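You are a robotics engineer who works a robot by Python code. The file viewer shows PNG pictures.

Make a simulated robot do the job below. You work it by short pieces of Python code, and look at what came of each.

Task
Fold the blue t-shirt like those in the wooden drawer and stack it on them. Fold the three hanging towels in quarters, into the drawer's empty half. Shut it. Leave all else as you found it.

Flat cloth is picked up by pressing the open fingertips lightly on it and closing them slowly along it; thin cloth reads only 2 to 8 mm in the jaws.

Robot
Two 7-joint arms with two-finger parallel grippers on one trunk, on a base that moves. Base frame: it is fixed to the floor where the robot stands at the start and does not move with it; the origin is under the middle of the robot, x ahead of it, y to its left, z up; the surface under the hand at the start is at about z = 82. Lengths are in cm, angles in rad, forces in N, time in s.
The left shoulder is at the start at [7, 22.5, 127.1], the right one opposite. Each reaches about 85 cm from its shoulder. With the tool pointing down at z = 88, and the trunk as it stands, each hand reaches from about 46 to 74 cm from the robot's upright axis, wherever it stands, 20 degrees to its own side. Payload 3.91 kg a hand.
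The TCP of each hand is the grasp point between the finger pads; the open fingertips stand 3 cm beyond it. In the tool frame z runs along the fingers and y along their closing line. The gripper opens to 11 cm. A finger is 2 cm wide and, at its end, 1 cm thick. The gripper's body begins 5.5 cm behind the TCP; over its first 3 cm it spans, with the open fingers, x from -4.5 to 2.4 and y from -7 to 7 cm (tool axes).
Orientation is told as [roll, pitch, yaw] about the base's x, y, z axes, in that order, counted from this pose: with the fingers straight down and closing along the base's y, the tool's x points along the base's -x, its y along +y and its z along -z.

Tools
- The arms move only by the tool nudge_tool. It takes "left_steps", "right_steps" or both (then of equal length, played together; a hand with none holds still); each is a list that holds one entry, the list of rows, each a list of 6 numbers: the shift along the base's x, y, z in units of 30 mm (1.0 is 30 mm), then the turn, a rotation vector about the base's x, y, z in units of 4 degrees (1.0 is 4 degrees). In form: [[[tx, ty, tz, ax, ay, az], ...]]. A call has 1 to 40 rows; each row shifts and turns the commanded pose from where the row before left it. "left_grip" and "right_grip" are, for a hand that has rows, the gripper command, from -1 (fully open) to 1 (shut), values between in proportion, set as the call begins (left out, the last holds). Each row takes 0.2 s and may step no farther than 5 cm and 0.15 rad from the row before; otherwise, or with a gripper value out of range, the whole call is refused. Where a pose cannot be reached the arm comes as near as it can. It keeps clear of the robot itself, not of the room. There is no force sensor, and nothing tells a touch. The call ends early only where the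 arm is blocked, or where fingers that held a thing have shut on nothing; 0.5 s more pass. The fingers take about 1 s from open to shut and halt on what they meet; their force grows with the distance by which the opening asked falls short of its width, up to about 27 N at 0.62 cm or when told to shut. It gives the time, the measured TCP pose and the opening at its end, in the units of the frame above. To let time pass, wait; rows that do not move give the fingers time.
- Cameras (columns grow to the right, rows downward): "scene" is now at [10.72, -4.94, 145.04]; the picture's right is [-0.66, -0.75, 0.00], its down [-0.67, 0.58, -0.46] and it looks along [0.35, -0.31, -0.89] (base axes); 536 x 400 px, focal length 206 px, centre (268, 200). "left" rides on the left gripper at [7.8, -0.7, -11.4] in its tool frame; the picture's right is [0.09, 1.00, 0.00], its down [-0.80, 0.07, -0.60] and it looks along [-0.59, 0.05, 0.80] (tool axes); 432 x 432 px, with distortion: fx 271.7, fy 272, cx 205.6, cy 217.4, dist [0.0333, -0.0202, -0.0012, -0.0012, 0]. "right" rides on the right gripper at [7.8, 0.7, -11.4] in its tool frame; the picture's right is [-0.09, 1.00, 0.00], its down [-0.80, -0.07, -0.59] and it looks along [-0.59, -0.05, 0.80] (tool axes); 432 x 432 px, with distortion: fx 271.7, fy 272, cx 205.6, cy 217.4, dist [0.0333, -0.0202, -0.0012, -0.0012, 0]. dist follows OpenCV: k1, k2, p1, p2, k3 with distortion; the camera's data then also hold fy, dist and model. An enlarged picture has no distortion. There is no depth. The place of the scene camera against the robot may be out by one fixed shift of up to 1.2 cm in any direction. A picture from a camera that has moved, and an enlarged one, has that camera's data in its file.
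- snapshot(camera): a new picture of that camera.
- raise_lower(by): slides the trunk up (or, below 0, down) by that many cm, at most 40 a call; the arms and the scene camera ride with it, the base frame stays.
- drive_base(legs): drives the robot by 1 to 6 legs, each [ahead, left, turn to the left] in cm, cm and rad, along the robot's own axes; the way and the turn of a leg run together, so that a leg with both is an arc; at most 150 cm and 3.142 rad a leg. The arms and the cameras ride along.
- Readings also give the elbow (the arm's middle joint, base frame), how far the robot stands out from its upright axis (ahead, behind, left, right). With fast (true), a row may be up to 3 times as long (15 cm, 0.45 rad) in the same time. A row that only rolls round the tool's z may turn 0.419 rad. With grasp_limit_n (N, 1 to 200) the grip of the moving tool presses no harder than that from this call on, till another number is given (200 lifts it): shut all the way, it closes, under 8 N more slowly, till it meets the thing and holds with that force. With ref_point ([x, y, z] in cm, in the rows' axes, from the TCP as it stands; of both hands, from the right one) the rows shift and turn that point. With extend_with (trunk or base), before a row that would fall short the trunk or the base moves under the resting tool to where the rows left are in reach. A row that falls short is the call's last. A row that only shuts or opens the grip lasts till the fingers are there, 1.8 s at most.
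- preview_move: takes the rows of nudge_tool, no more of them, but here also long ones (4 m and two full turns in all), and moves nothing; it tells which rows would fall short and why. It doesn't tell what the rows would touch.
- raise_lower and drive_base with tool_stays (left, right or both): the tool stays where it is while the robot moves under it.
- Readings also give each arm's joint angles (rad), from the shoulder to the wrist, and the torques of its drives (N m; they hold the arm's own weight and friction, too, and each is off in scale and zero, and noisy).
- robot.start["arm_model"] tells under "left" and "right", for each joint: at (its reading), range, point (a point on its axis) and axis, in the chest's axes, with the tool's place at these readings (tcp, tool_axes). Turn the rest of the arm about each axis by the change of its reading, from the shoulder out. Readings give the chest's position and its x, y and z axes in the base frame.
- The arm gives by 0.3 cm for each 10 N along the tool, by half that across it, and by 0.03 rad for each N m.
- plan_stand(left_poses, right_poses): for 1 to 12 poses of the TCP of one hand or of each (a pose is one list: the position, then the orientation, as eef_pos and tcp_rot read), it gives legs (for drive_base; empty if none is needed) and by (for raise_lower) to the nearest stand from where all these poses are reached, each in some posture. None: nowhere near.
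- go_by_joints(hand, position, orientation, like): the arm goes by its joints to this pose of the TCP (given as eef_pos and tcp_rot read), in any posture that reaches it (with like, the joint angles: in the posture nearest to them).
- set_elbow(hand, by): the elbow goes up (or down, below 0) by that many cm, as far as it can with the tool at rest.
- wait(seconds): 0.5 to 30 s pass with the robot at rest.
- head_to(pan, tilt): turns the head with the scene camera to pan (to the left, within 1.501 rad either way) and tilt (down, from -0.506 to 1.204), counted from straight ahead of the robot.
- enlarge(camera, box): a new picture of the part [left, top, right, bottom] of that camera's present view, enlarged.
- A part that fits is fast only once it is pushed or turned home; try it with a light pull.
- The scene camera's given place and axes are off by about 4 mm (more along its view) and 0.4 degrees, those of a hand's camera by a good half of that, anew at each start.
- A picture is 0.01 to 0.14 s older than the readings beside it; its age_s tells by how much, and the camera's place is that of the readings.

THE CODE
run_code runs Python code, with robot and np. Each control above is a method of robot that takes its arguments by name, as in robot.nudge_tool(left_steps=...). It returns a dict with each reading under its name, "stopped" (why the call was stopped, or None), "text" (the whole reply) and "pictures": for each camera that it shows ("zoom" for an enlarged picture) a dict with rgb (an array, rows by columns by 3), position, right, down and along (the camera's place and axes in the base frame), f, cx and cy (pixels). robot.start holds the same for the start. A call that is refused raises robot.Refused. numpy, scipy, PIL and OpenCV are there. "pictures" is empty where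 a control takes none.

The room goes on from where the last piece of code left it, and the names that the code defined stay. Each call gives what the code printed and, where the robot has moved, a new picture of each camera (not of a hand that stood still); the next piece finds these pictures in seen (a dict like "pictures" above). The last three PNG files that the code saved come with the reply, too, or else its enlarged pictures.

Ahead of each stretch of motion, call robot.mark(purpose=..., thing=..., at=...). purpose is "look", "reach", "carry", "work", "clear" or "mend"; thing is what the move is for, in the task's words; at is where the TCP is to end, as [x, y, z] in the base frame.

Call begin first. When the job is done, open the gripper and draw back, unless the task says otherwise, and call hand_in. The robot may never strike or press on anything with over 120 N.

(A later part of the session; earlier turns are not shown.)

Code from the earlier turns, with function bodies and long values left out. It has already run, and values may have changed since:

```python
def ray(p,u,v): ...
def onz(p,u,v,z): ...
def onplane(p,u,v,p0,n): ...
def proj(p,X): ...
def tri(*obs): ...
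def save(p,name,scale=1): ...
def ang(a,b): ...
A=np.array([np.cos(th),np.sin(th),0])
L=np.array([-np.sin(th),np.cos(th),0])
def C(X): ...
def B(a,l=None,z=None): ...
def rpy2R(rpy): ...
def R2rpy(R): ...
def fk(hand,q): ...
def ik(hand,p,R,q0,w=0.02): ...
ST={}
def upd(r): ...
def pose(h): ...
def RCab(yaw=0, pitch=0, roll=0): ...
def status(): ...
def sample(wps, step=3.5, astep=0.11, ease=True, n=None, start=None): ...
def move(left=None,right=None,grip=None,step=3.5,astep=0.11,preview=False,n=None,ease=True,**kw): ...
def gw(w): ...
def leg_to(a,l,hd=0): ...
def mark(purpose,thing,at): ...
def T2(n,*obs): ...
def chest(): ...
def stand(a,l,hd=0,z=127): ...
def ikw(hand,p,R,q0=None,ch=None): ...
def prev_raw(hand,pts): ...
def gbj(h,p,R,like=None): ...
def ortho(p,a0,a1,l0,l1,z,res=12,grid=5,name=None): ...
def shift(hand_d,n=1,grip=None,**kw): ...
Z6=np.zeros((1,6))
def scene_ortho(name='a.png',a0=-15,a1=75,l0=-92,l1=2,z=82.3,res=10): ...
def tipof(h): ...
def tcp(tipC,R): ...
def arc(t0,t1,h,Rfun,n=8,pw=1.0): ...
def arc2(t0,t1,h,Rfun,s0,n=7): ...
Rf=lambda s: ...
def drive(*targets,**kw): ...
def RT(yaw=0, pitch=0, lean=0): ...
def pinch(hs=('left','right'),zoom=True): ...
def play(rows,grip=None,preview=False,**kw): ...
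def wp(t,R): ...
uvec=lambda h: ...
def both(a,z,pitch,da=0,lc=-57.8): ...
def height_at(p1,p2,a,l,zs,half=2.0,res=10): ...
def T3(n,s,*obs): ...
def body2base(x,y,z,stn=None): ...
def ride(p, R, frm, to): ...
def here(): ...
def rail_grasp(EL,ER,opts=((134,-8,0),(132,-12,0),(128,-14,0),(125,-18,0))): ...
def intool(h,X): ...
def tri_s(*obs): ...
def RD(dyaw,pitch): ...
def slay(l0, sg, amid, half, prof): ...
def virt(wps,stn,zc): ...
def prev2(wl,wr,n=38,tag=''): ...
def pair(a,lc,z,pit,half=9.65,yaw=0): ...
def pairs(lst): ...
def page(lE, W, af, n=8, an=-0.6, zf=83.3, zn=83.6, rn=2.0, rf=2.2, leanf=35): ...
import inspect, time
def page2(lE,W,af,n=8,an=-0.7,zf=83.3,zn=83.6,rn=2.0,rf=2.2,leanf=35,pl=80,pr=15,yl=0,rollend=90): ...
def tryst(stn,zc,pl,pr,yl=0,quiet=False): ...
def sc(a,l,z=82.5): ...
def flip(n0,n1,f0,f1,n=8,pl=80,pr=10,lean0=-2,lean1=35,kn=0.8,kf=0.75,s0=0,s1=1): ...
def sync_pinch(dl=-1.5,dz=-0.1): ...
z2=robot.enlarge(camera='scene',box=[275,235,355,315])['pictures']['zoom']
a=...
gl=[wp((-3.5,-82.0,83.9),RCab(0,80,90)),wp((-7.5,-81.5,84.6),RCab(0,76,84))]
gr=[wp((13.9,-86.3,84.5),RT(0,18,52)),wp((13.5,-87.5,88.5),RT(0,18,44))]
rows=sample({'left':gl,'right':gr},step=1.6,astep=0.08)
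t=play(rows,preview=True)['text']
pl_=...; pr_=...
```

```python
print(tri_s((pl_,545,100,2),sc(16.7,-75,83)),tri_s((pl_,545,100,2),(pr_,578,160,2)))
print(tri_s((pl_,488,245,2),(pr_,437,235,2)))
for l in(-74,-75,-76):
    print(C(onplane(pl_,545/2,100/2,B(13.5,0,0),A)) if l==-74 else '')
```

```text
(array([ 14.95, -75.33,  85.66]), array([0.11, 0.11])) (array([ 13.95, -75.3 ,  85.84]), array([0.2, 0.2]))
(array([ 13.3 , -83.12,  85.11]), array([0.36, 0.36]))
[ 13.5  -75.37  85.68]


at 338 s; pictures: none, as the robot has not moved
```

```python
print({k:v for k,v in ST.items() if 'stand' in k or 'trunk' in k or 'head' in k})
def railposes(EL,ER,pit,yl,yr):
    Rl=RCab(yl,pit,-90);Rr=RCab(yr,pit,-90)
    gL=tcp(np.array(EL)+[0.6,0,2.0],Rl);gR=tcp(np.array(ER)+[0.6,0,2.0],Rr)
    return [(gL-4.5*Rl[:,2],Rl),(gL,Rl)],[(gR-4.5*Rr[:,2],Rr),(gR,Rr)]
EL=(58.9,-33.8,108.0);ER=(58.4,-53.5,108.7);lc=-43.65
for stn in [(-14,-43.6,0),(-17,-43.6,0),(-11,-43.6,0)]:
  for zc in (136,131,126.4):
    for yl,yr in ((0,0),(0,10)):
        a,b=railposes(EL,ER,134,yl,yr)
        mid=pair(stn[0]+55,lc,100,85);pre=pair(50,lc,107,112)
        wl=[mid[0],pre[0]]+a;wr=[mid[1],pre[1]]+b
        prev2(virt(wl,stn,zc),virt(wr,stn,zc),tag=str((stn,zc,yl,yr)))
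```

```text
{'trunk travel left (down, up)': [-85.5, 8.5], 'robot x, y, heading': [-3.46, 7.36, -0.733], 'stands out': [54.0, 26.0, 34.0, 44.0], 'head pan, tilt': [0.099, 0.798]}
((-14, -43.6, 0), 136, 0, 0) 30 left hand would fall short: row 29 (row 29: the arm would meet the robot's body; short by 2.2 cm and 0.105 rad | right hand would fall short: row 29 (row 29: the arm would meet the robot's body; short by 2.4 cm and 0.14 rad
((-14, -43.6, 0), 136, 0, 10) 30 left hand would fall short: row 29 (row 29: the arm would meet the robot's body; short by 2.3 cm and 0.122 rad
((-14, -43.6, 0), 131, 0, 0) 30 every row is in reach
((-14, -43.6, 0), 131, 0, 10) 30 every row is in reach
((-14, -43.6, 0), 126.4, 0, 0) 30 every row is in reach
((-14, -43.6, 0), 126.4, 0, 10) 30 every row is in reach
((-17, -43.6, 0), 136, 0, 0) 31 left hand would fall short: row 30, 31 (row 30: joint 4 at its end ; short by 1.4 cm and 0.07 rad | right hand would fall short: row 30 (row 30: the arm is stretched; short by 0.9 cm and 0.052 rad
((-17, -43.6, 0), 136, 0, 10) 31 left hand would fall short: row 30, 31 (row 30: the arm is stretched; short by 1.3 cm and 0.07 rad | right hand would fall short: row 30, 31 (row 30: the arm is stretched; short by 0.7 cm and 0.035 rad
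((-17, -43.6, 0), 131, 0, 0) 31 every row is in reach
((-17, -43.6, 0), 131, 0, 10) 31 every row is in reach
((-17, -43.6, 0), 126.4, 0, 0) 31 every row is in reach
((-17, -43.6, 0), 126.4, 0, 10) 31 every row is in reach
((-11, -43.6, 0), 136, 0, 0) 30 left hand would fall short: row 29 (row 29: the arm would meet the robot's body; short by 1.7 cm and 0.087 rad | right hand would fall short: row 29 (row 29: the arm would meet the robot's body; short by 1.5 cm and 0.07 rad
((-11, -43.6, 0), 136, 0, 10) 30 left hand would fall short: row 29 (row 29: the arm would meet the robot's body; short by 1.7 cm and 0.087 rad
((-11, -43.6, 0), 131, 0, 0) 30 every row is in reach
((-11, -43.6, 0), 131, 0, 10) 30 every row is in reach
((-11, -43.6, 0), 126.4, 0, 0) 30 every row is in reach
((-11, -43.6, 0), 126.4, 0, 10) 30 every row is in reach
at 338 s; pictures: scene
```

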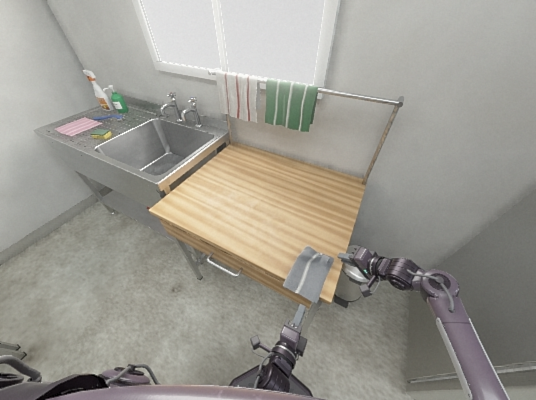

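```python
def prevs(stages,stn,zc,tag=''):
    wl=sum([s[0] for s in stages],[]);wr=sum([s[1] for s in stages],[])
    return prev2(virt(wl,stn,zc),virt(wr,stn,zc),tag=tag+str((stn,zc)))
lE=-33;lc=lE-12.5
def relpair(stn,fw,z,pit,half=9.9):
    c,s=np.cos(np.radians(stn[2])),np.sin(np.radians(stn[2]))
    return pair(stn[0]+fw*c,stn[1]+fw*s,z,pit,half,yaw=stn[2])
def laypath(lc,half=9.9):
    return pairs([pair(9,lc,119,80,half),pair(24,lc,101,66,half),pair(23,lc,97.5,62,half),pair(15.5,lc,91,52,half),pair(7.6,lc,84,42,half),pair(-0.8,lc,83.3,55,half)])
for off in [(-44,-27.6,22),(-47,-25,18),(-48,-22,15)]:
  stn=(off[0],lE+off[1],off[2])
  for zc in (132,129):
    s0=pairs([relpair(stn,60,105,80),relpair(stn,60,123,85)])
    prevs([s0,laypath(lc)],stn,zc,'lay ')
    wl,wr=flip((-0.75,lE-1.8,82.2),(-0.75,lE-23,83.8),(13.6,lE-2.4,82.4),(13.6,lE-24,83.9),pr=21,lean1=48)
    prevs([([wp((-6,lE-2,84),RCab(0,75,-90))],[wp((13.6,lE-1,88),RT(0,22,0))]),([wl[0]],[wp((13.6,lE-0.8,82.4),RT(0,21,-2))]),(wl,wr)],stn,zc,'flip')
```

```text
lay ((-44, -60.6, 22), 132) 27 every row is in reach
flip((-44, -60.6, 22), 132) 24 every row is in reach
lay ((-44, -60.6, 22), 129) 27 right hand would fall short: row 19, 20 (row 19: the arm would meet the robot's body; short by 3.3 cm and 0.122 rad
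flip((-44, -60.6, 22), 129) 24 every row is in reach
lay ((-47, -58, 18), 132) 26 every row is in reach
flip((-47, -58, 18), 132) 24 every row is in reach
lay ((-47, -58, 18), 129) 26 every row is in reach
flip((-47, -58, 18), 129) 24 every row is in reach
lay ((-48, -55, 15), 132) 26 every row is in reach
flip((-48, -55, 15), 132) 24 every row is in reach
lay ((-48, -55, 15), 129) 26 every row is in reach
flip((-48, -55, 15), 129) 24 every row is in reach
at 338 s; pictures: scene
```

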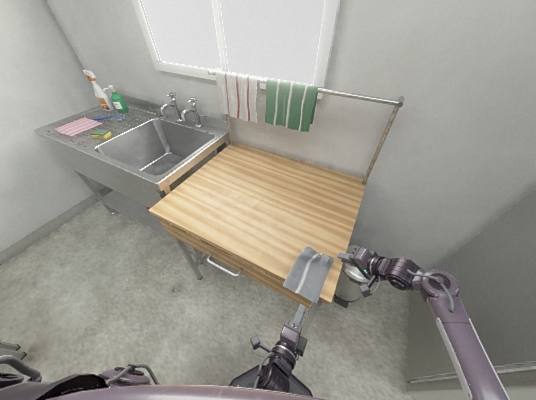

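```python
h0=here();dzc=130-ST['chest position'][2]
pre=relpair(h0,64,107-dzc,112,half=9.85)
gl=[wp((-8,-77,91),RCab(4,78,45)),wp((0,-66,102),RCab(14,92,-30)),pre[0]]
gr=[wp((14,-85,95),RCab(8,40,-15)),wp((16,-79,104),RCab(16,75,-55)),pre[1]]
rows=sample({'left':gl,'right':gr},step=4,astep=0.14)
t=play(rows,preview=True)['text'];print(len(rows['left']))
if 'every row' in t:
    mark('reach','green towel',B(47,-43.6,106))
    play(rows,grip={'left':gw(5),'right':gw(5)})
    upd(robot.raise_lower(by=float(dzc)))
    drive((-14,-43.6,0))
    status()
```

```text
every row is in reach
29
left C [ 47.18 -33.04 105.84] z-ax [0.93 0.   0.38] y-ax [ 0.38  0.   -0.93] w 4.96 q [ 0.23  0.25 -0.82  1.5   0.86  0.2   1.87] elb [  0.85 -14.61 101.7 ]
right C [ 47.26 -52.8  105.94] z-ax [0.93 0.   0.37] y-ax [ 0.37  0.   -0.93] w 4.96 q [ 0.68  0.43 -1.52  1.39  1.36 -0.23 -0.94] elb [ 10.95 -76.18 108.2 ]
base [-13.77 -43.41] hd 0.4 chest z 130.03 t 350.9 stopped None
at 351 s; pictures: scene, right, left
```

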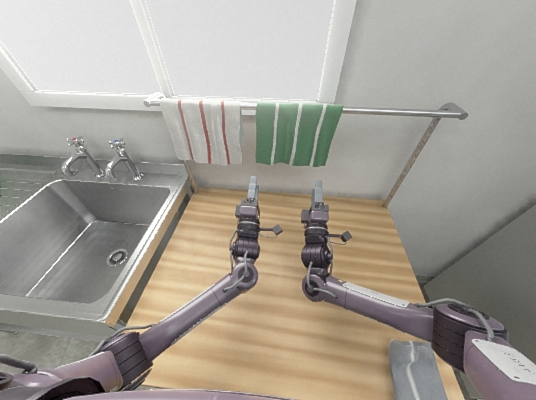

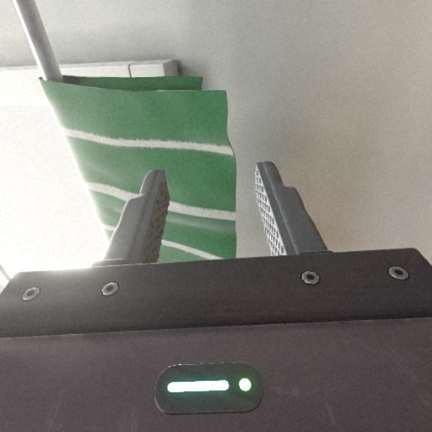

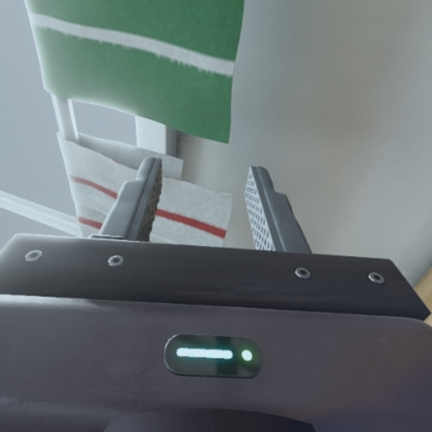

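```python
zs=robot.enlarge(camera='scene',box=[245,95,355,177])['pictures']['zoom'];save(zs,'a.png',2)
zl=robot.enlarge(camera='left',box=[130,20,290,180])['pictures']['zoom'];save(zl,'b.png',2)
zr=robot.enlarge(camera='right',box=[130,60,290,220])['pictures']['zoom'];save(zr,'c.png',2)
```

```text
at 351 s; pictures: a.png, b.png, c.png
```

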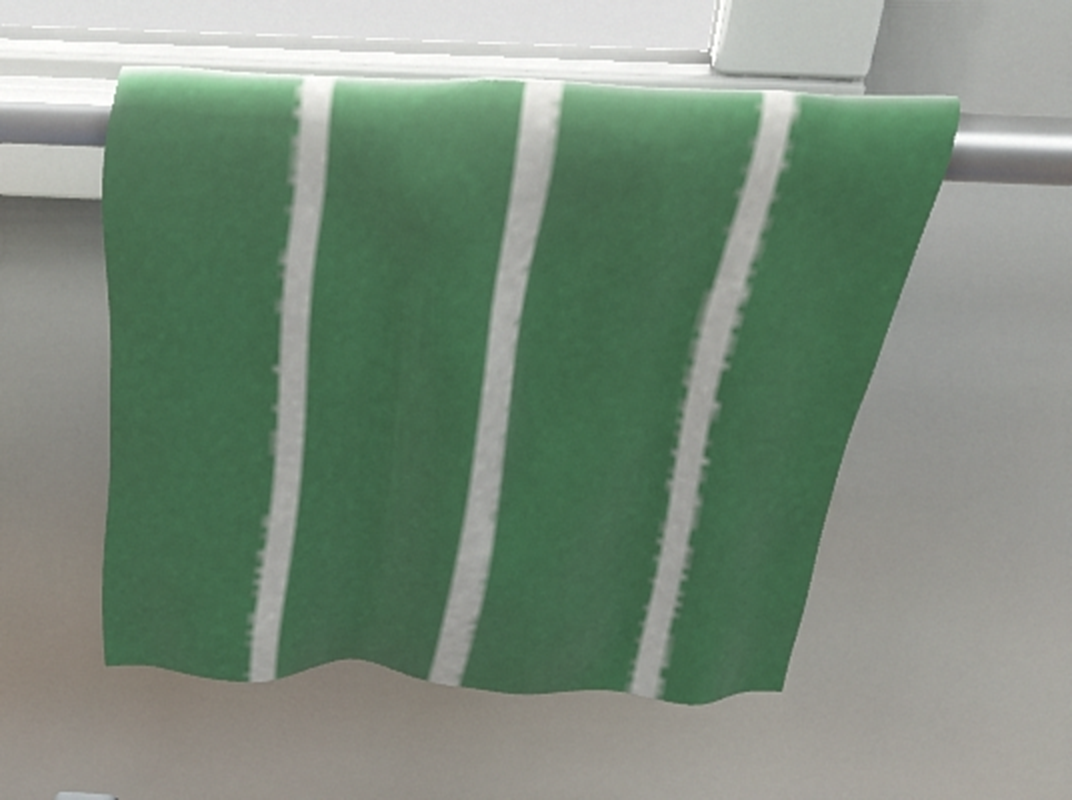

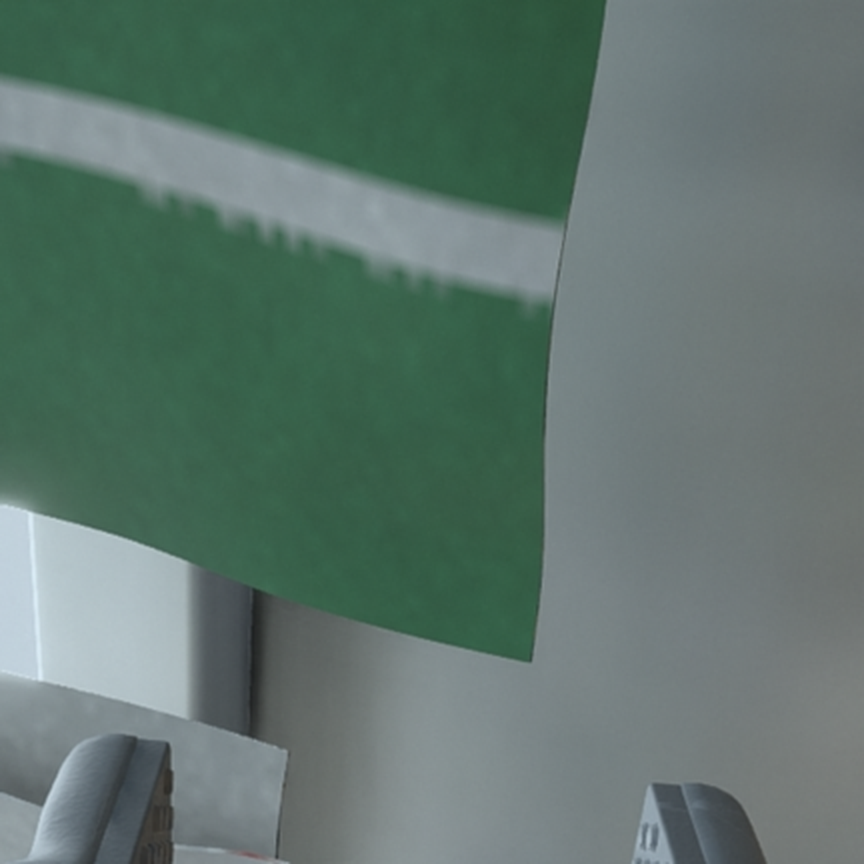

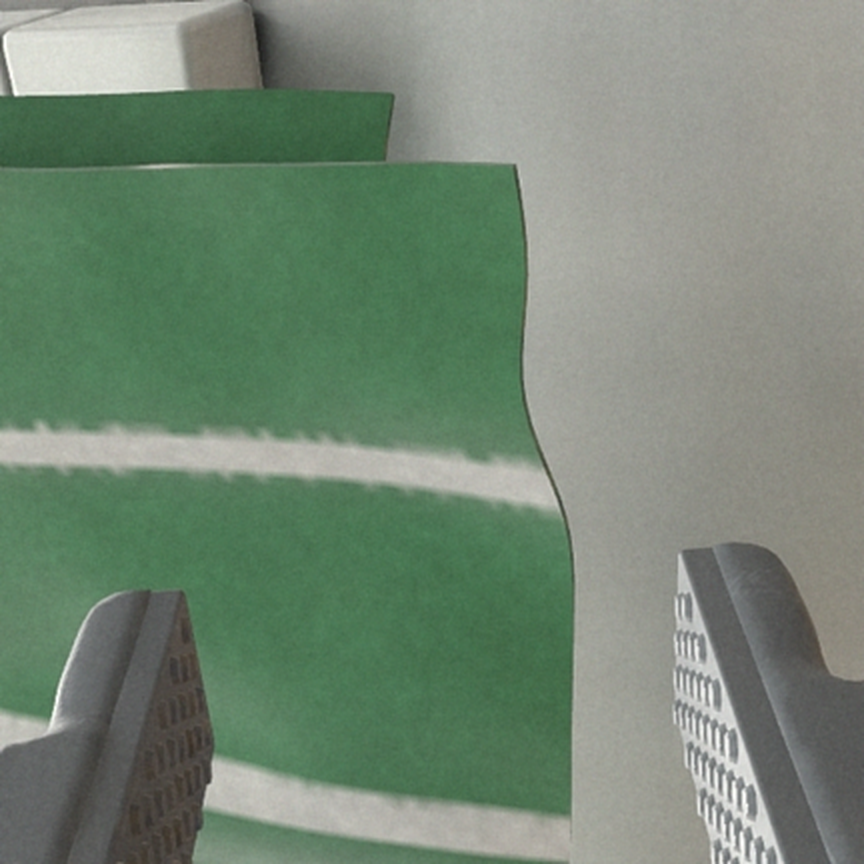

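```python
cL=T2('L',(zs,105,665),(zl,532,660));sL=T2('stripeL',(zs,262,683),(zl,558,262))
cR=T2('R',(zs,783,691),(zr,516,164));sR=T2('stripeR',(zs,645,696),(zr,555,488))
def inward(c,s,d=2.0): v=s-c;return c+v/np.linalg.norm(v)*d
EL=inward(cL,sL);ER=inward(cR,sR);print(EL,ER)
for pit,yl,yr in ((134,0,0),(134,0,8),(130,0,5)):
    a,b=railposes(EL,ER,pit,yl,yr)
    print(pit,yl,yr);play(sample({'left':a,'right':b},step=2.0,astep=0.1),preview=True)
```

```text
L [ 58.36 -31.85 108.13] [0.1 0.1]
stripeL [ 57.59 -37.54 108.32] [0.13 0.13]
R [ 58.83 -55.54 108.53] [0.14 0.14]
stripeR [ 58.6  -50.77 108.08] [0.05 0.05]
[ 58.09 -33.83 108.2 ] [ 58.73 -53.55 108.34]
134 0 0
every row is in reach
134 0 8
every row is in reach
130 0 5
every row is in reach
at 351 s; pictures: scene
```

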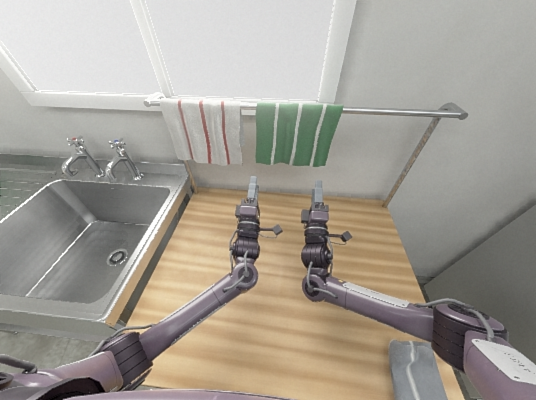

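```python
mark('reach','green towel',railposes(EL,ER,134,0,0)[0][1][0])
rail_grasp(EL,ER,opts=((134,0,0),))
status()
```

```text
every row is in reach
134 0 0 [ 58.68 -33.85 110.2 ] [ 59.32 -53.52 110.29]
left C [ 56.52 -33.86 108.12] z-ax [0.72 0.   0.69] y-ax [ 0.69  0.   -0.72] w 4.96 q [ 0.63 -0.16 -0.51  0.59  0.89  0.94  2.12] elb [ 11.8  -26.43 107.4 ]
right C [ 57.16 -53.53 108.21] z-ax [0.72 0.   0.69] y-ax [ 0.69  0.   -0.72] w 4.96 q [ 0.69 -0.15 -0.56  0.48  1.02  0.91 -0.87] elb [ 13.34 -59.91 108.4 ]
base [-13.76 -43.4 ] hd 0.4 chest z 130.02 t 353.9 stopped None
at 354 s; pictures: scene, right, left, a.png, b.png
```

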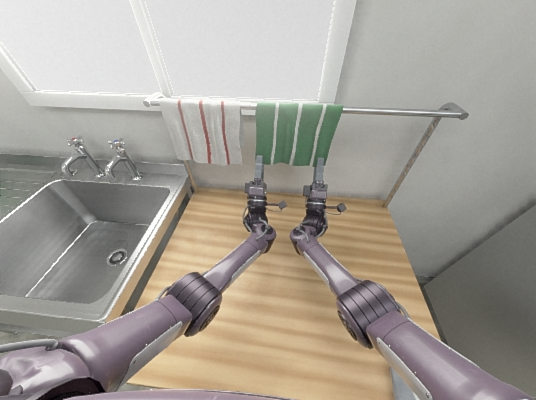

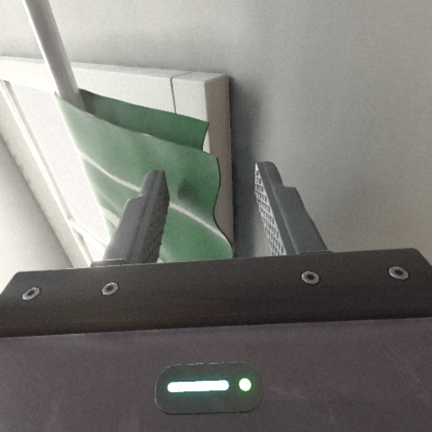

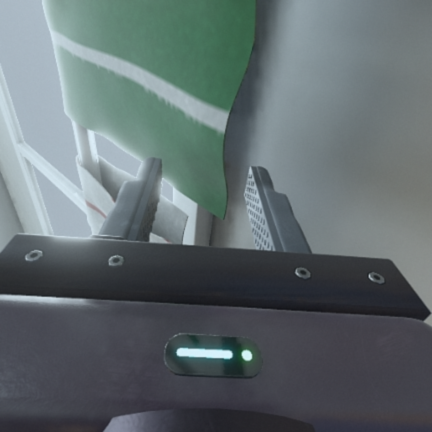

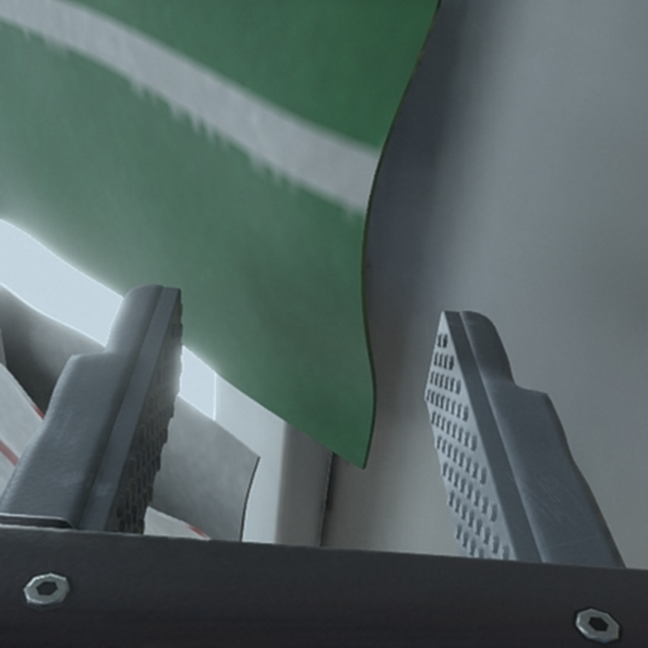

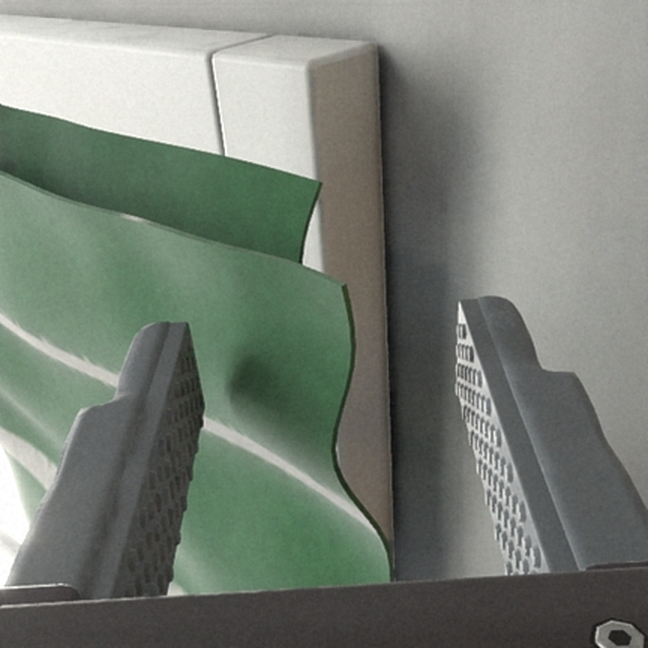

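```python
mark('reach','green towel',pose('left')[0])
play({'left':Z6,'right':Z6},grip={'left':1,'right':1},grasp_limit_n=200)
print(ST['left_width'],ST['right_width'])
a=robot.enlarge(camera='left',box=[100,60,320,280])['pictures']['zoom'];save(a,'a.png',1.5)
a=robot.enlarge(camera='right',box=[100,60,320,280])['pictures']['zoom'];save(a,'b.png',1.5)
lc=-43.7
gl,gr=pairs([pair(53,lc,112.5,120,9.85),pair(47.5,lc,118,102,9.85),pair(45,lc,123,85,9.85)])
rows=sample({'left':gl,'right':gr},step=3,astep=0.12)
print(len(rows['left']));play(rows,preview=True);
```

```text
0.2 0.2
9
every row is in reach
at 356 s; pictures: scene, right, left, a.png, b.png
```

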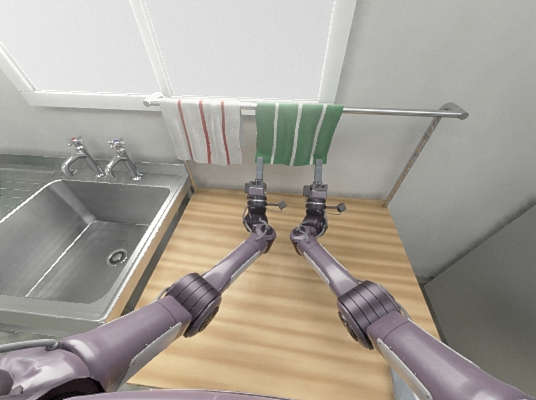

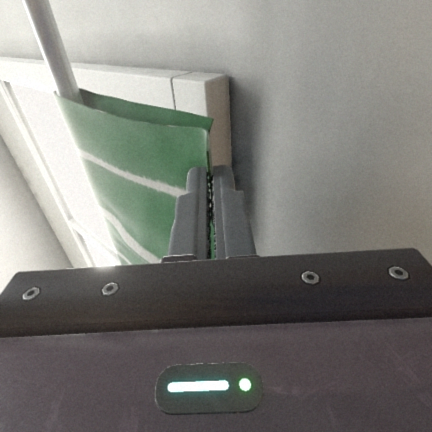

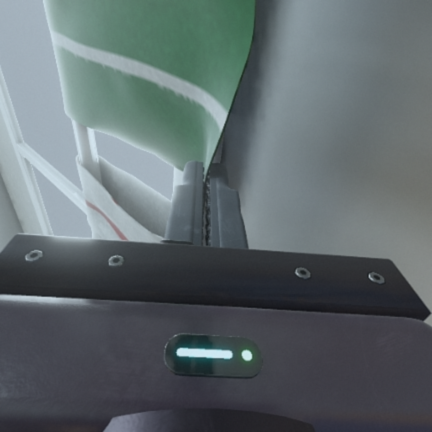

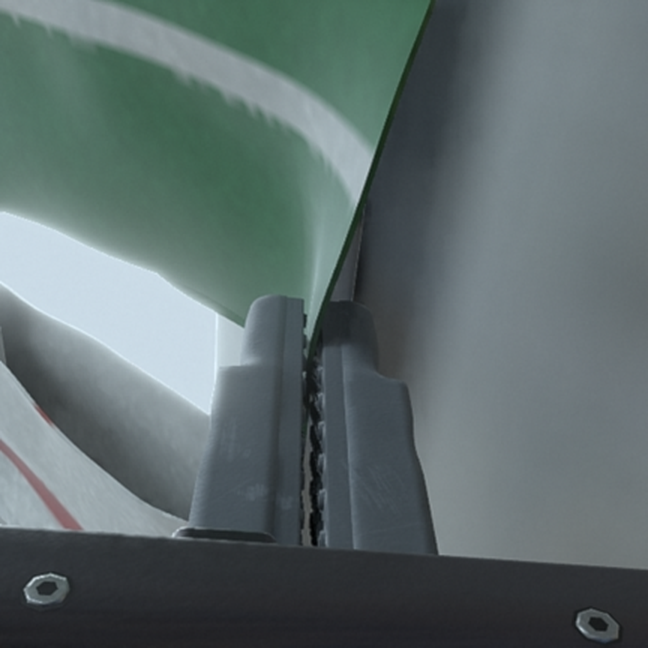

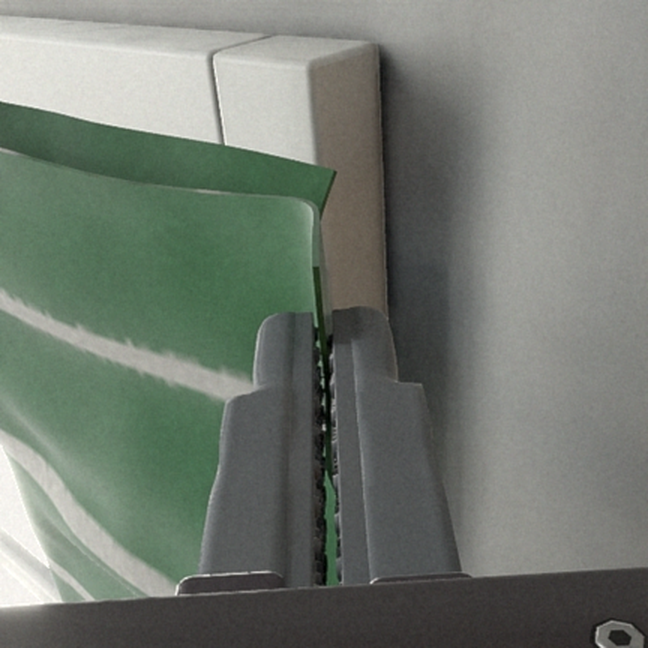

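```python
mark('carry','green towel',B(6,-41,123))
play(rows)
print(ST['left_width'],ST['right_width'],ST['stopped'])
if min(ST['left_width'],ST['right_width'])>0.1 and not ST['stopped']:
    drive((-47,-59,18))
status();print(tipof('left'),tipof('right'))
```

```text
0.2 0.2 None
left C [  2.11 -32.73 123.4 ] z-ax [ 0.95  0.3  -0.09] y-ax [-0.08 -0.03 -1.  ] w 0.2 q [ 0.41  0.22 -0.81  2.19  1.08 -0.89  1.22] elb [-37.62 -26.29 103.5 ]
right C [  8.28 -51.49 123.3 ] z-ax [ 0.95  0.3  -0.08] y-ax [-0.08 -0.02 -1.  ] w 0.2 q [ 0.46  0.34 -0.84  2.2   1.1  -0.93 -1.84] elb [-18.4  -81.59 104.8 ]
base [-48.48 -58.76] hd 18.2 chest z 130.03 t 361.6 stopped None
[  4.96 -31.83 123.14] [ 11.13 -50.58 123.05]
at 362 s; pictures: scene, right, left
```

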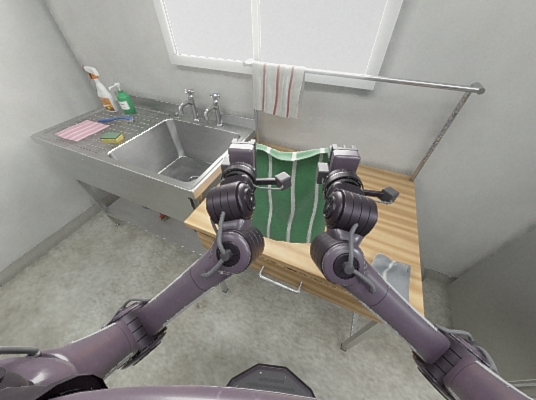

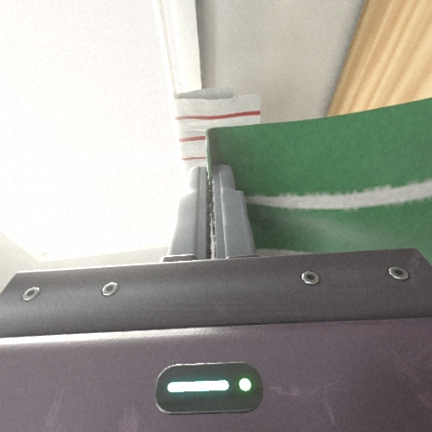

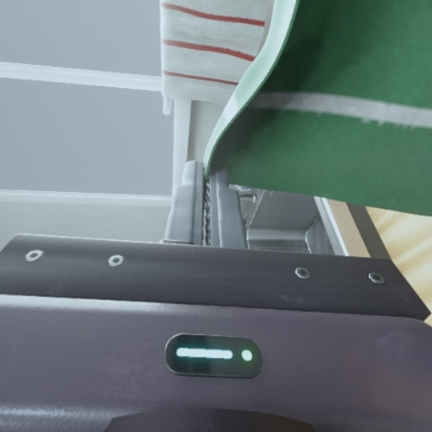

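```python
zs=robot.enlarge(camera='scene',box=[215,135,375,255])['pictures']['zoom'];save(zs,'a.png',2)
fw=np.cos(np.radians(18.2))*A+np.sin(np.radians(18.2))*L
p0=B((tipof('left')+tipof('right'))/2)
s=robot.snapshot(camera='scene')['pictures']['scene']
for d in(0,1.5,3): print(d,C(onplane(s,290,242,p0+d*fw,fw)))
```

```text
0 [  8.76 -43.4   81.72]
1.5 [ 10.23 -43.05  79.4 ]
3 [ 11.7  -42.71  77.08]
at 366 s; pictures: a.png
```

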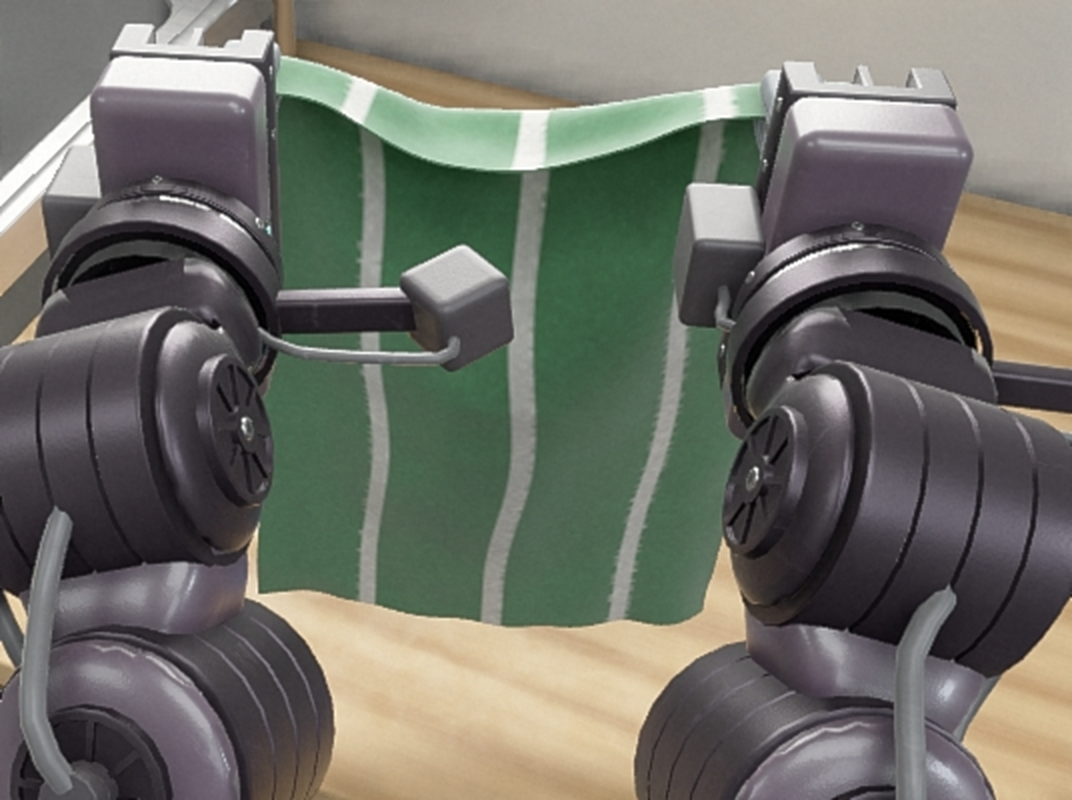

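```python
for d in(-5,-3.5,-2,0,1.5):
    a_=C(onplane(zs,259/2,592/2,p0+d*fw,fw));b_=C(onplane(zs,703/2,615/2,p0+d*fw,fw))
    print(d,a_,b_,np.linalg.norm(a_-b_).round(1))
lc=-46.5
gl,gr=pairs([pair(7,-45.5,121.5,80,9.9,yaw=4),pair(10,lc,117.5,76,9.9),pair(17,lc,109.5,70,9.9),pair(24,lc,101,66,9.9)])
rows=sample({'left':gl,'right':gr},step=2.5,astep=0.1)
print(len(rows['left']));play(rows,preview=True);
```

```text
-5 [  0.05 -32.89  98.04] [  6.52 -52.59  99.07] 20.8
-3.5 [  1.37 -32.1   96.05] [  8.09 -52.56  97.11] 21.6
-2 [  2.69 -31.32  94.06] [  9.66 -52.53  95.16] 22.4
0 [  4.45 -30.27  91.41] [ 11.75 -52.48  92.56] 23.4
1.5 [  5.77 -29.49  89.42] [ 13.32 -52.45  90.61] 24.2
16
every row is in reach
at 367 s; pictures: scene
```

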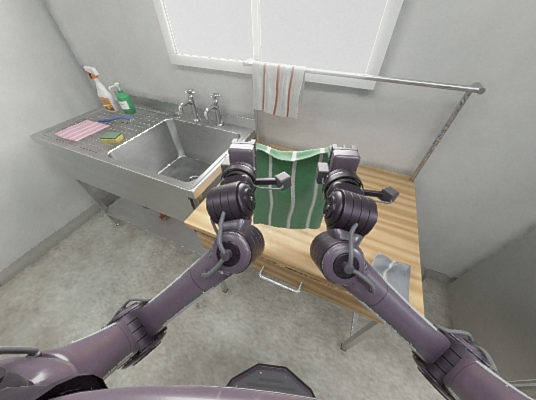

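```python
for k in range(2):
    zs=robot.enlarge(camera='scene',box=[215,135,375,255])['pictures']['zoom'];save(zs,'ab'[k]+'.png',2)
    time.sleep(0.4)
```

```text
at 367 s; pictures: a.png, b.png
```

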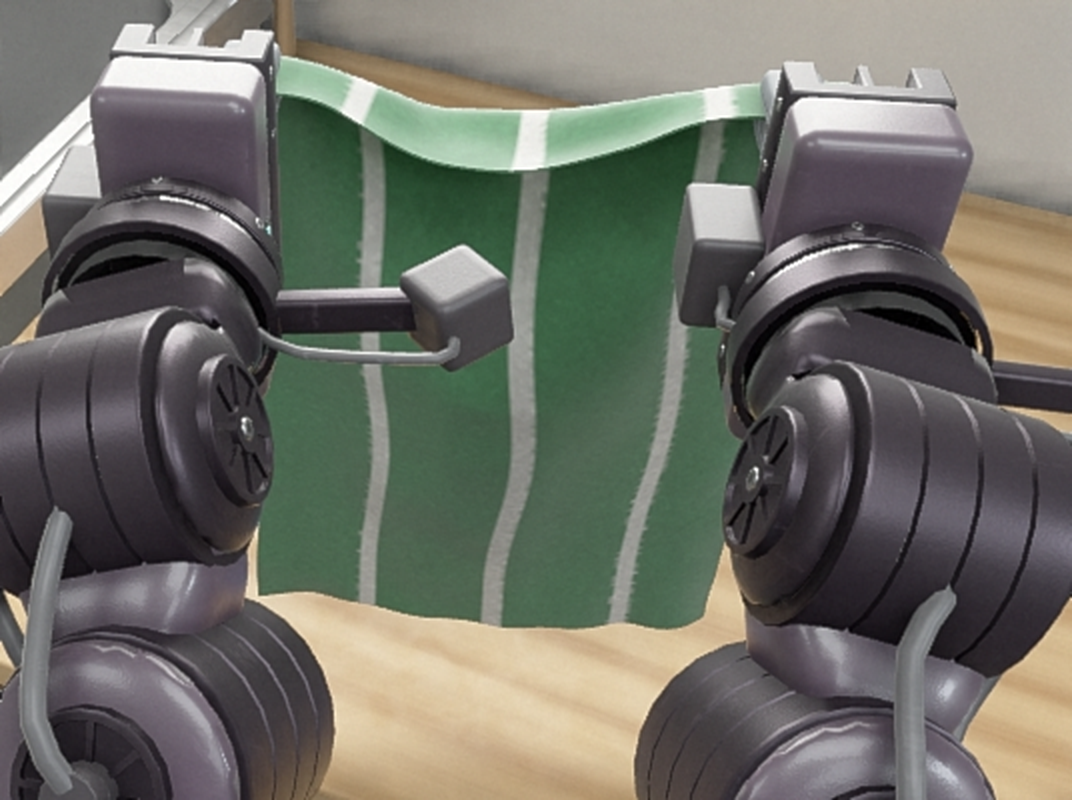

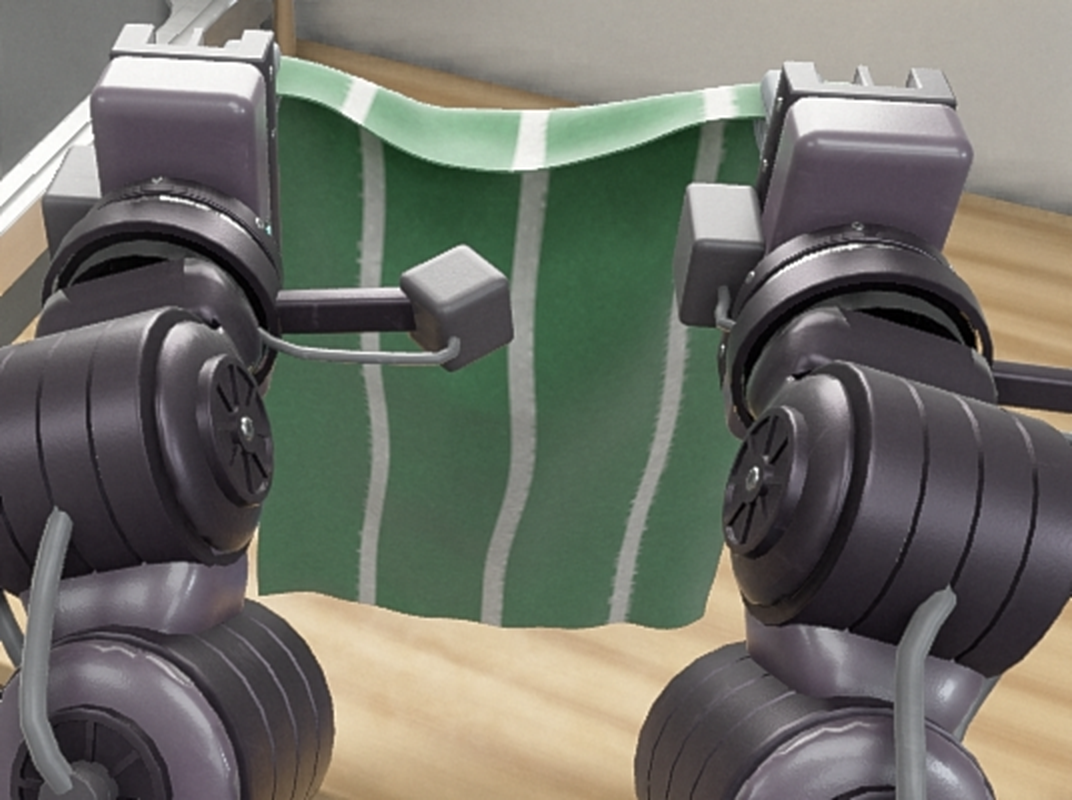

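```python
gl,gr=pairs([pair(8.3,-45.3,119.5,80,9.9,yaw=3),pair(11.5,lc,115.7,76,9.9),pair(18,lc,108.7,70,9.9),pair(24.5,lc,100.5,66,9.9)])
rows=sample({'left':gl,'right':gr},step=2.2,astep=0.07)
if 'every row' in play(rows,preview=True)['text']:
    mark('work','green towel',gl[-1][0])
    play(rows)
    print(tipof('left'),tipof('right'),ST['left_width'],ST['right_width'])
    zz=scene_ortho('a.png',-8,35,-68,-25,82.3,res=16)
```

```text
every row is in reach
[ 24.77 -36.54 100.34] [ 24.56 -56.35 100.47] 0.2 0.2
at 372 s; pictures: scene, right, left, a.png
```

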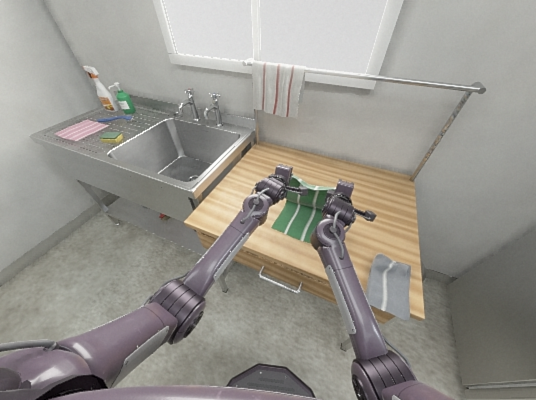

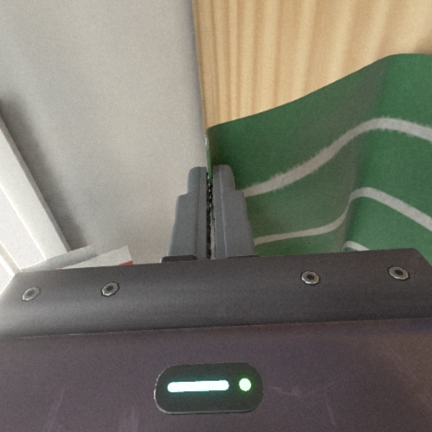

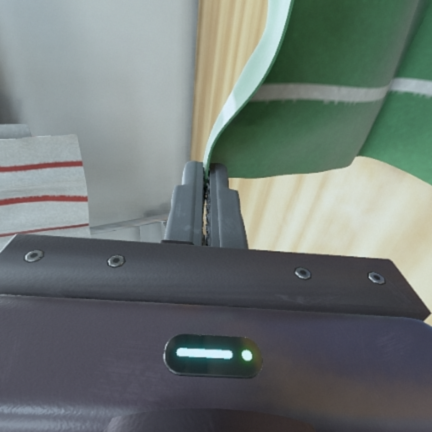

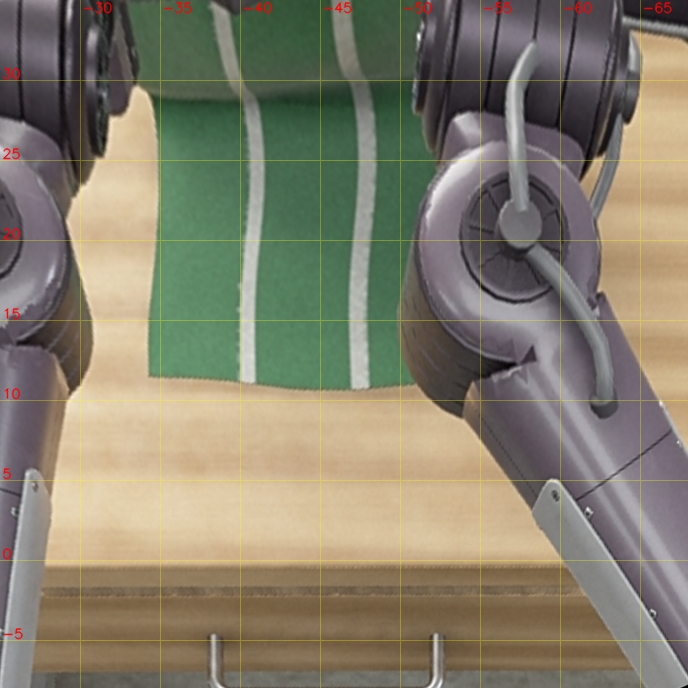

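```python
lc=-46.75
gl,gr=pairs([pair(24,lc,96.8,62,9.9),pair(20.5,lc,91,52,9.9),pair(16.2,lc,86.2,45,9.9),pair(14.0,lc,84.2,42,9.9)])
rows=sample({'left':gl,'right':gr},step=2.2,astep=0.07)
if 'every row' in play(rows,preview=True)['text']:
    mark('work','green towel',gl[-1][0])
    play(rows)
    print(tipof('left'),tipof('right'),ST['left_width'],ST['right_width'])
    zz=scene_ortho('a.png',-8,35,-68,-25,82.3,res=16)
    pl_=robot.snapshot(camera='left')['pictures']['left'];save(pl_,'b.png',2)
    pr_=robot.snapshot(camera='right')['pictures']['right'];save(pr_,'c.png',2)
```

```text
every row is in reach
[ 13.93 -36.84  84.26] [ 13.95 -56.66  84.17] 0.2 0.2
at 375 s; pictures: scene, right, left, a.png, b.png, c.png
```

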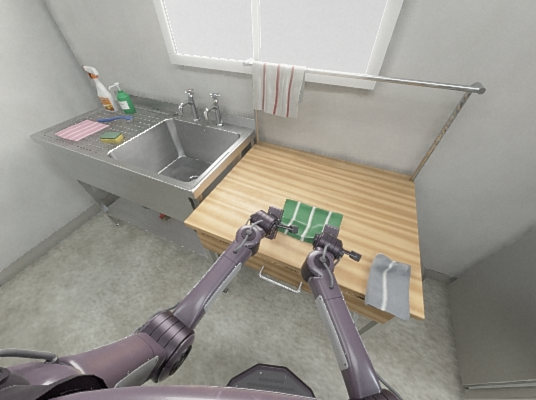

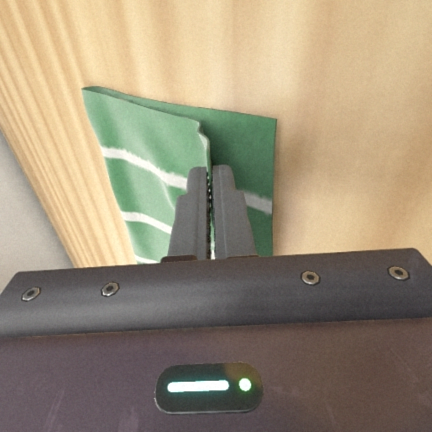

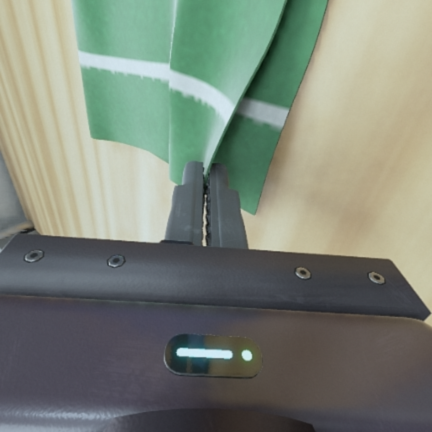

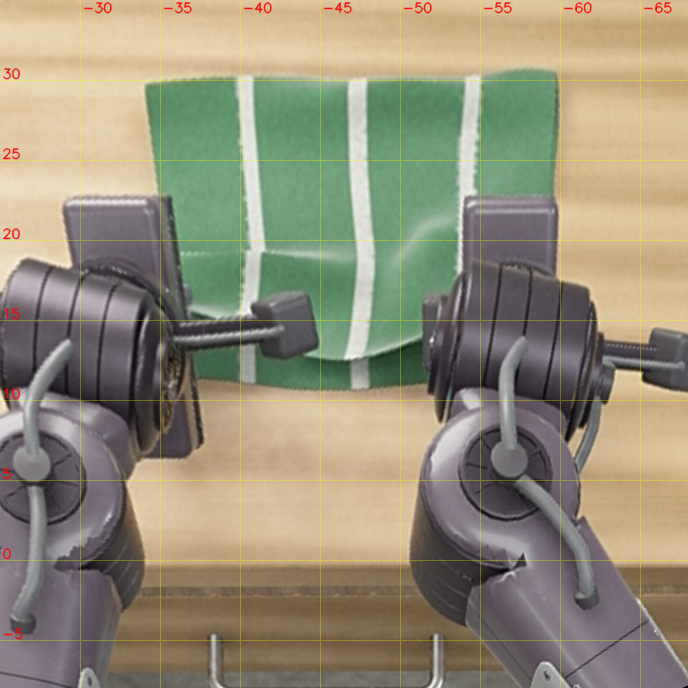

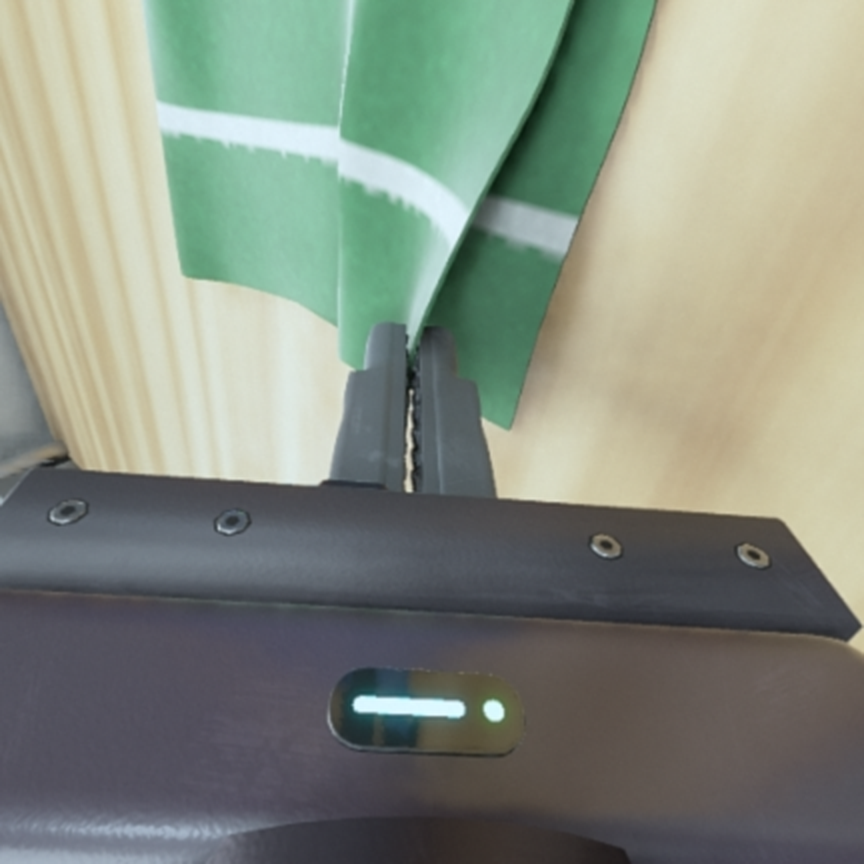

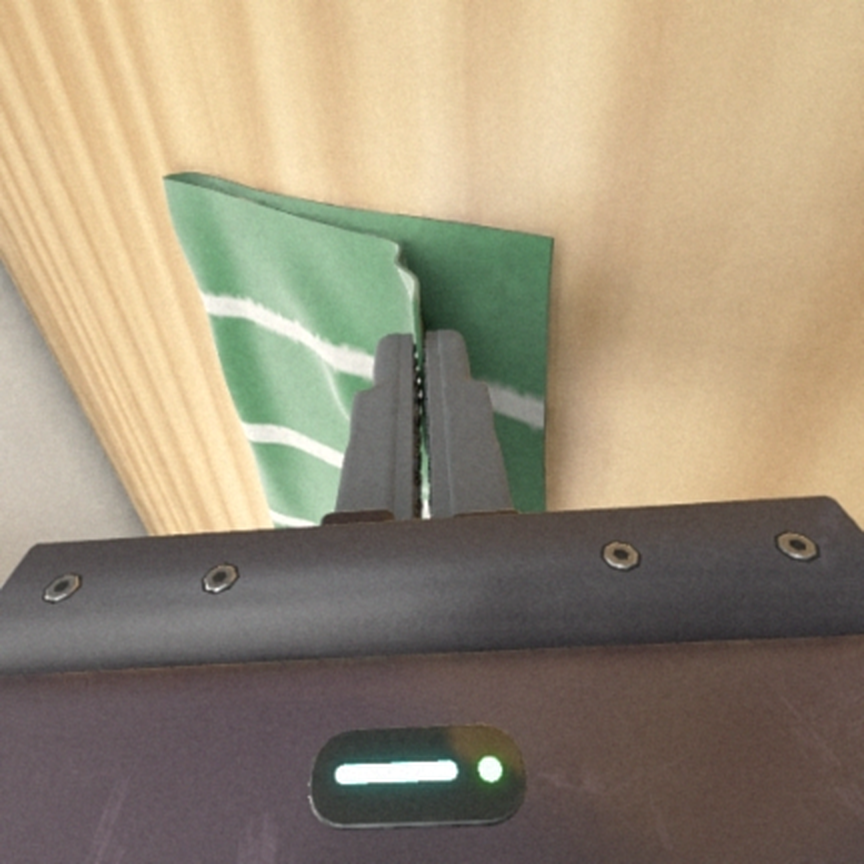

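```python
print('bottom L',C(onz(pl_,255,215,82.15)),'bottom R',C(onz(pr_,276.5,119,82.15)))
print('nose L',C(onz(pl_,92,138,83)),'nose R',C(onz(pr_,82,89,83)))
print('stripe bottom L',C(onz(pl_,287,117,82.15)),'stripe bottom R',C(onz(pr_,272,207,82.15)))
R_=pose('left')[1];print('stripe top L',C(onplane(pl_,230,111,pose('left')[0],R_[:,1])))
R_=pose('right')[1]
a=robot.enlarge(camera='left',box=[150,100,270,220])['pictures']['zoom'];save(a,'a.png',1.5)
a=robot.enlarge(camera='right',box=[150,100,270,220])['pictures']['zoom'];save(a,'b.png',1.5)
```

```text
bottom L [ 11.24 -34.51  82.15] bottom R [ 10.79 -60.02  82.15]
nose L [ 29.43 -33.93  83.  ] nose R [ 28.77 -60.19  83.  ]
stripe bottom L [ 10.84 -40.77  82.15] stripe bottom R [ 10.66 -54.81  82.15]
stripe top L [  8.35 -42.91  90.48]
at 375 s; pictures: a.png, b.png
```

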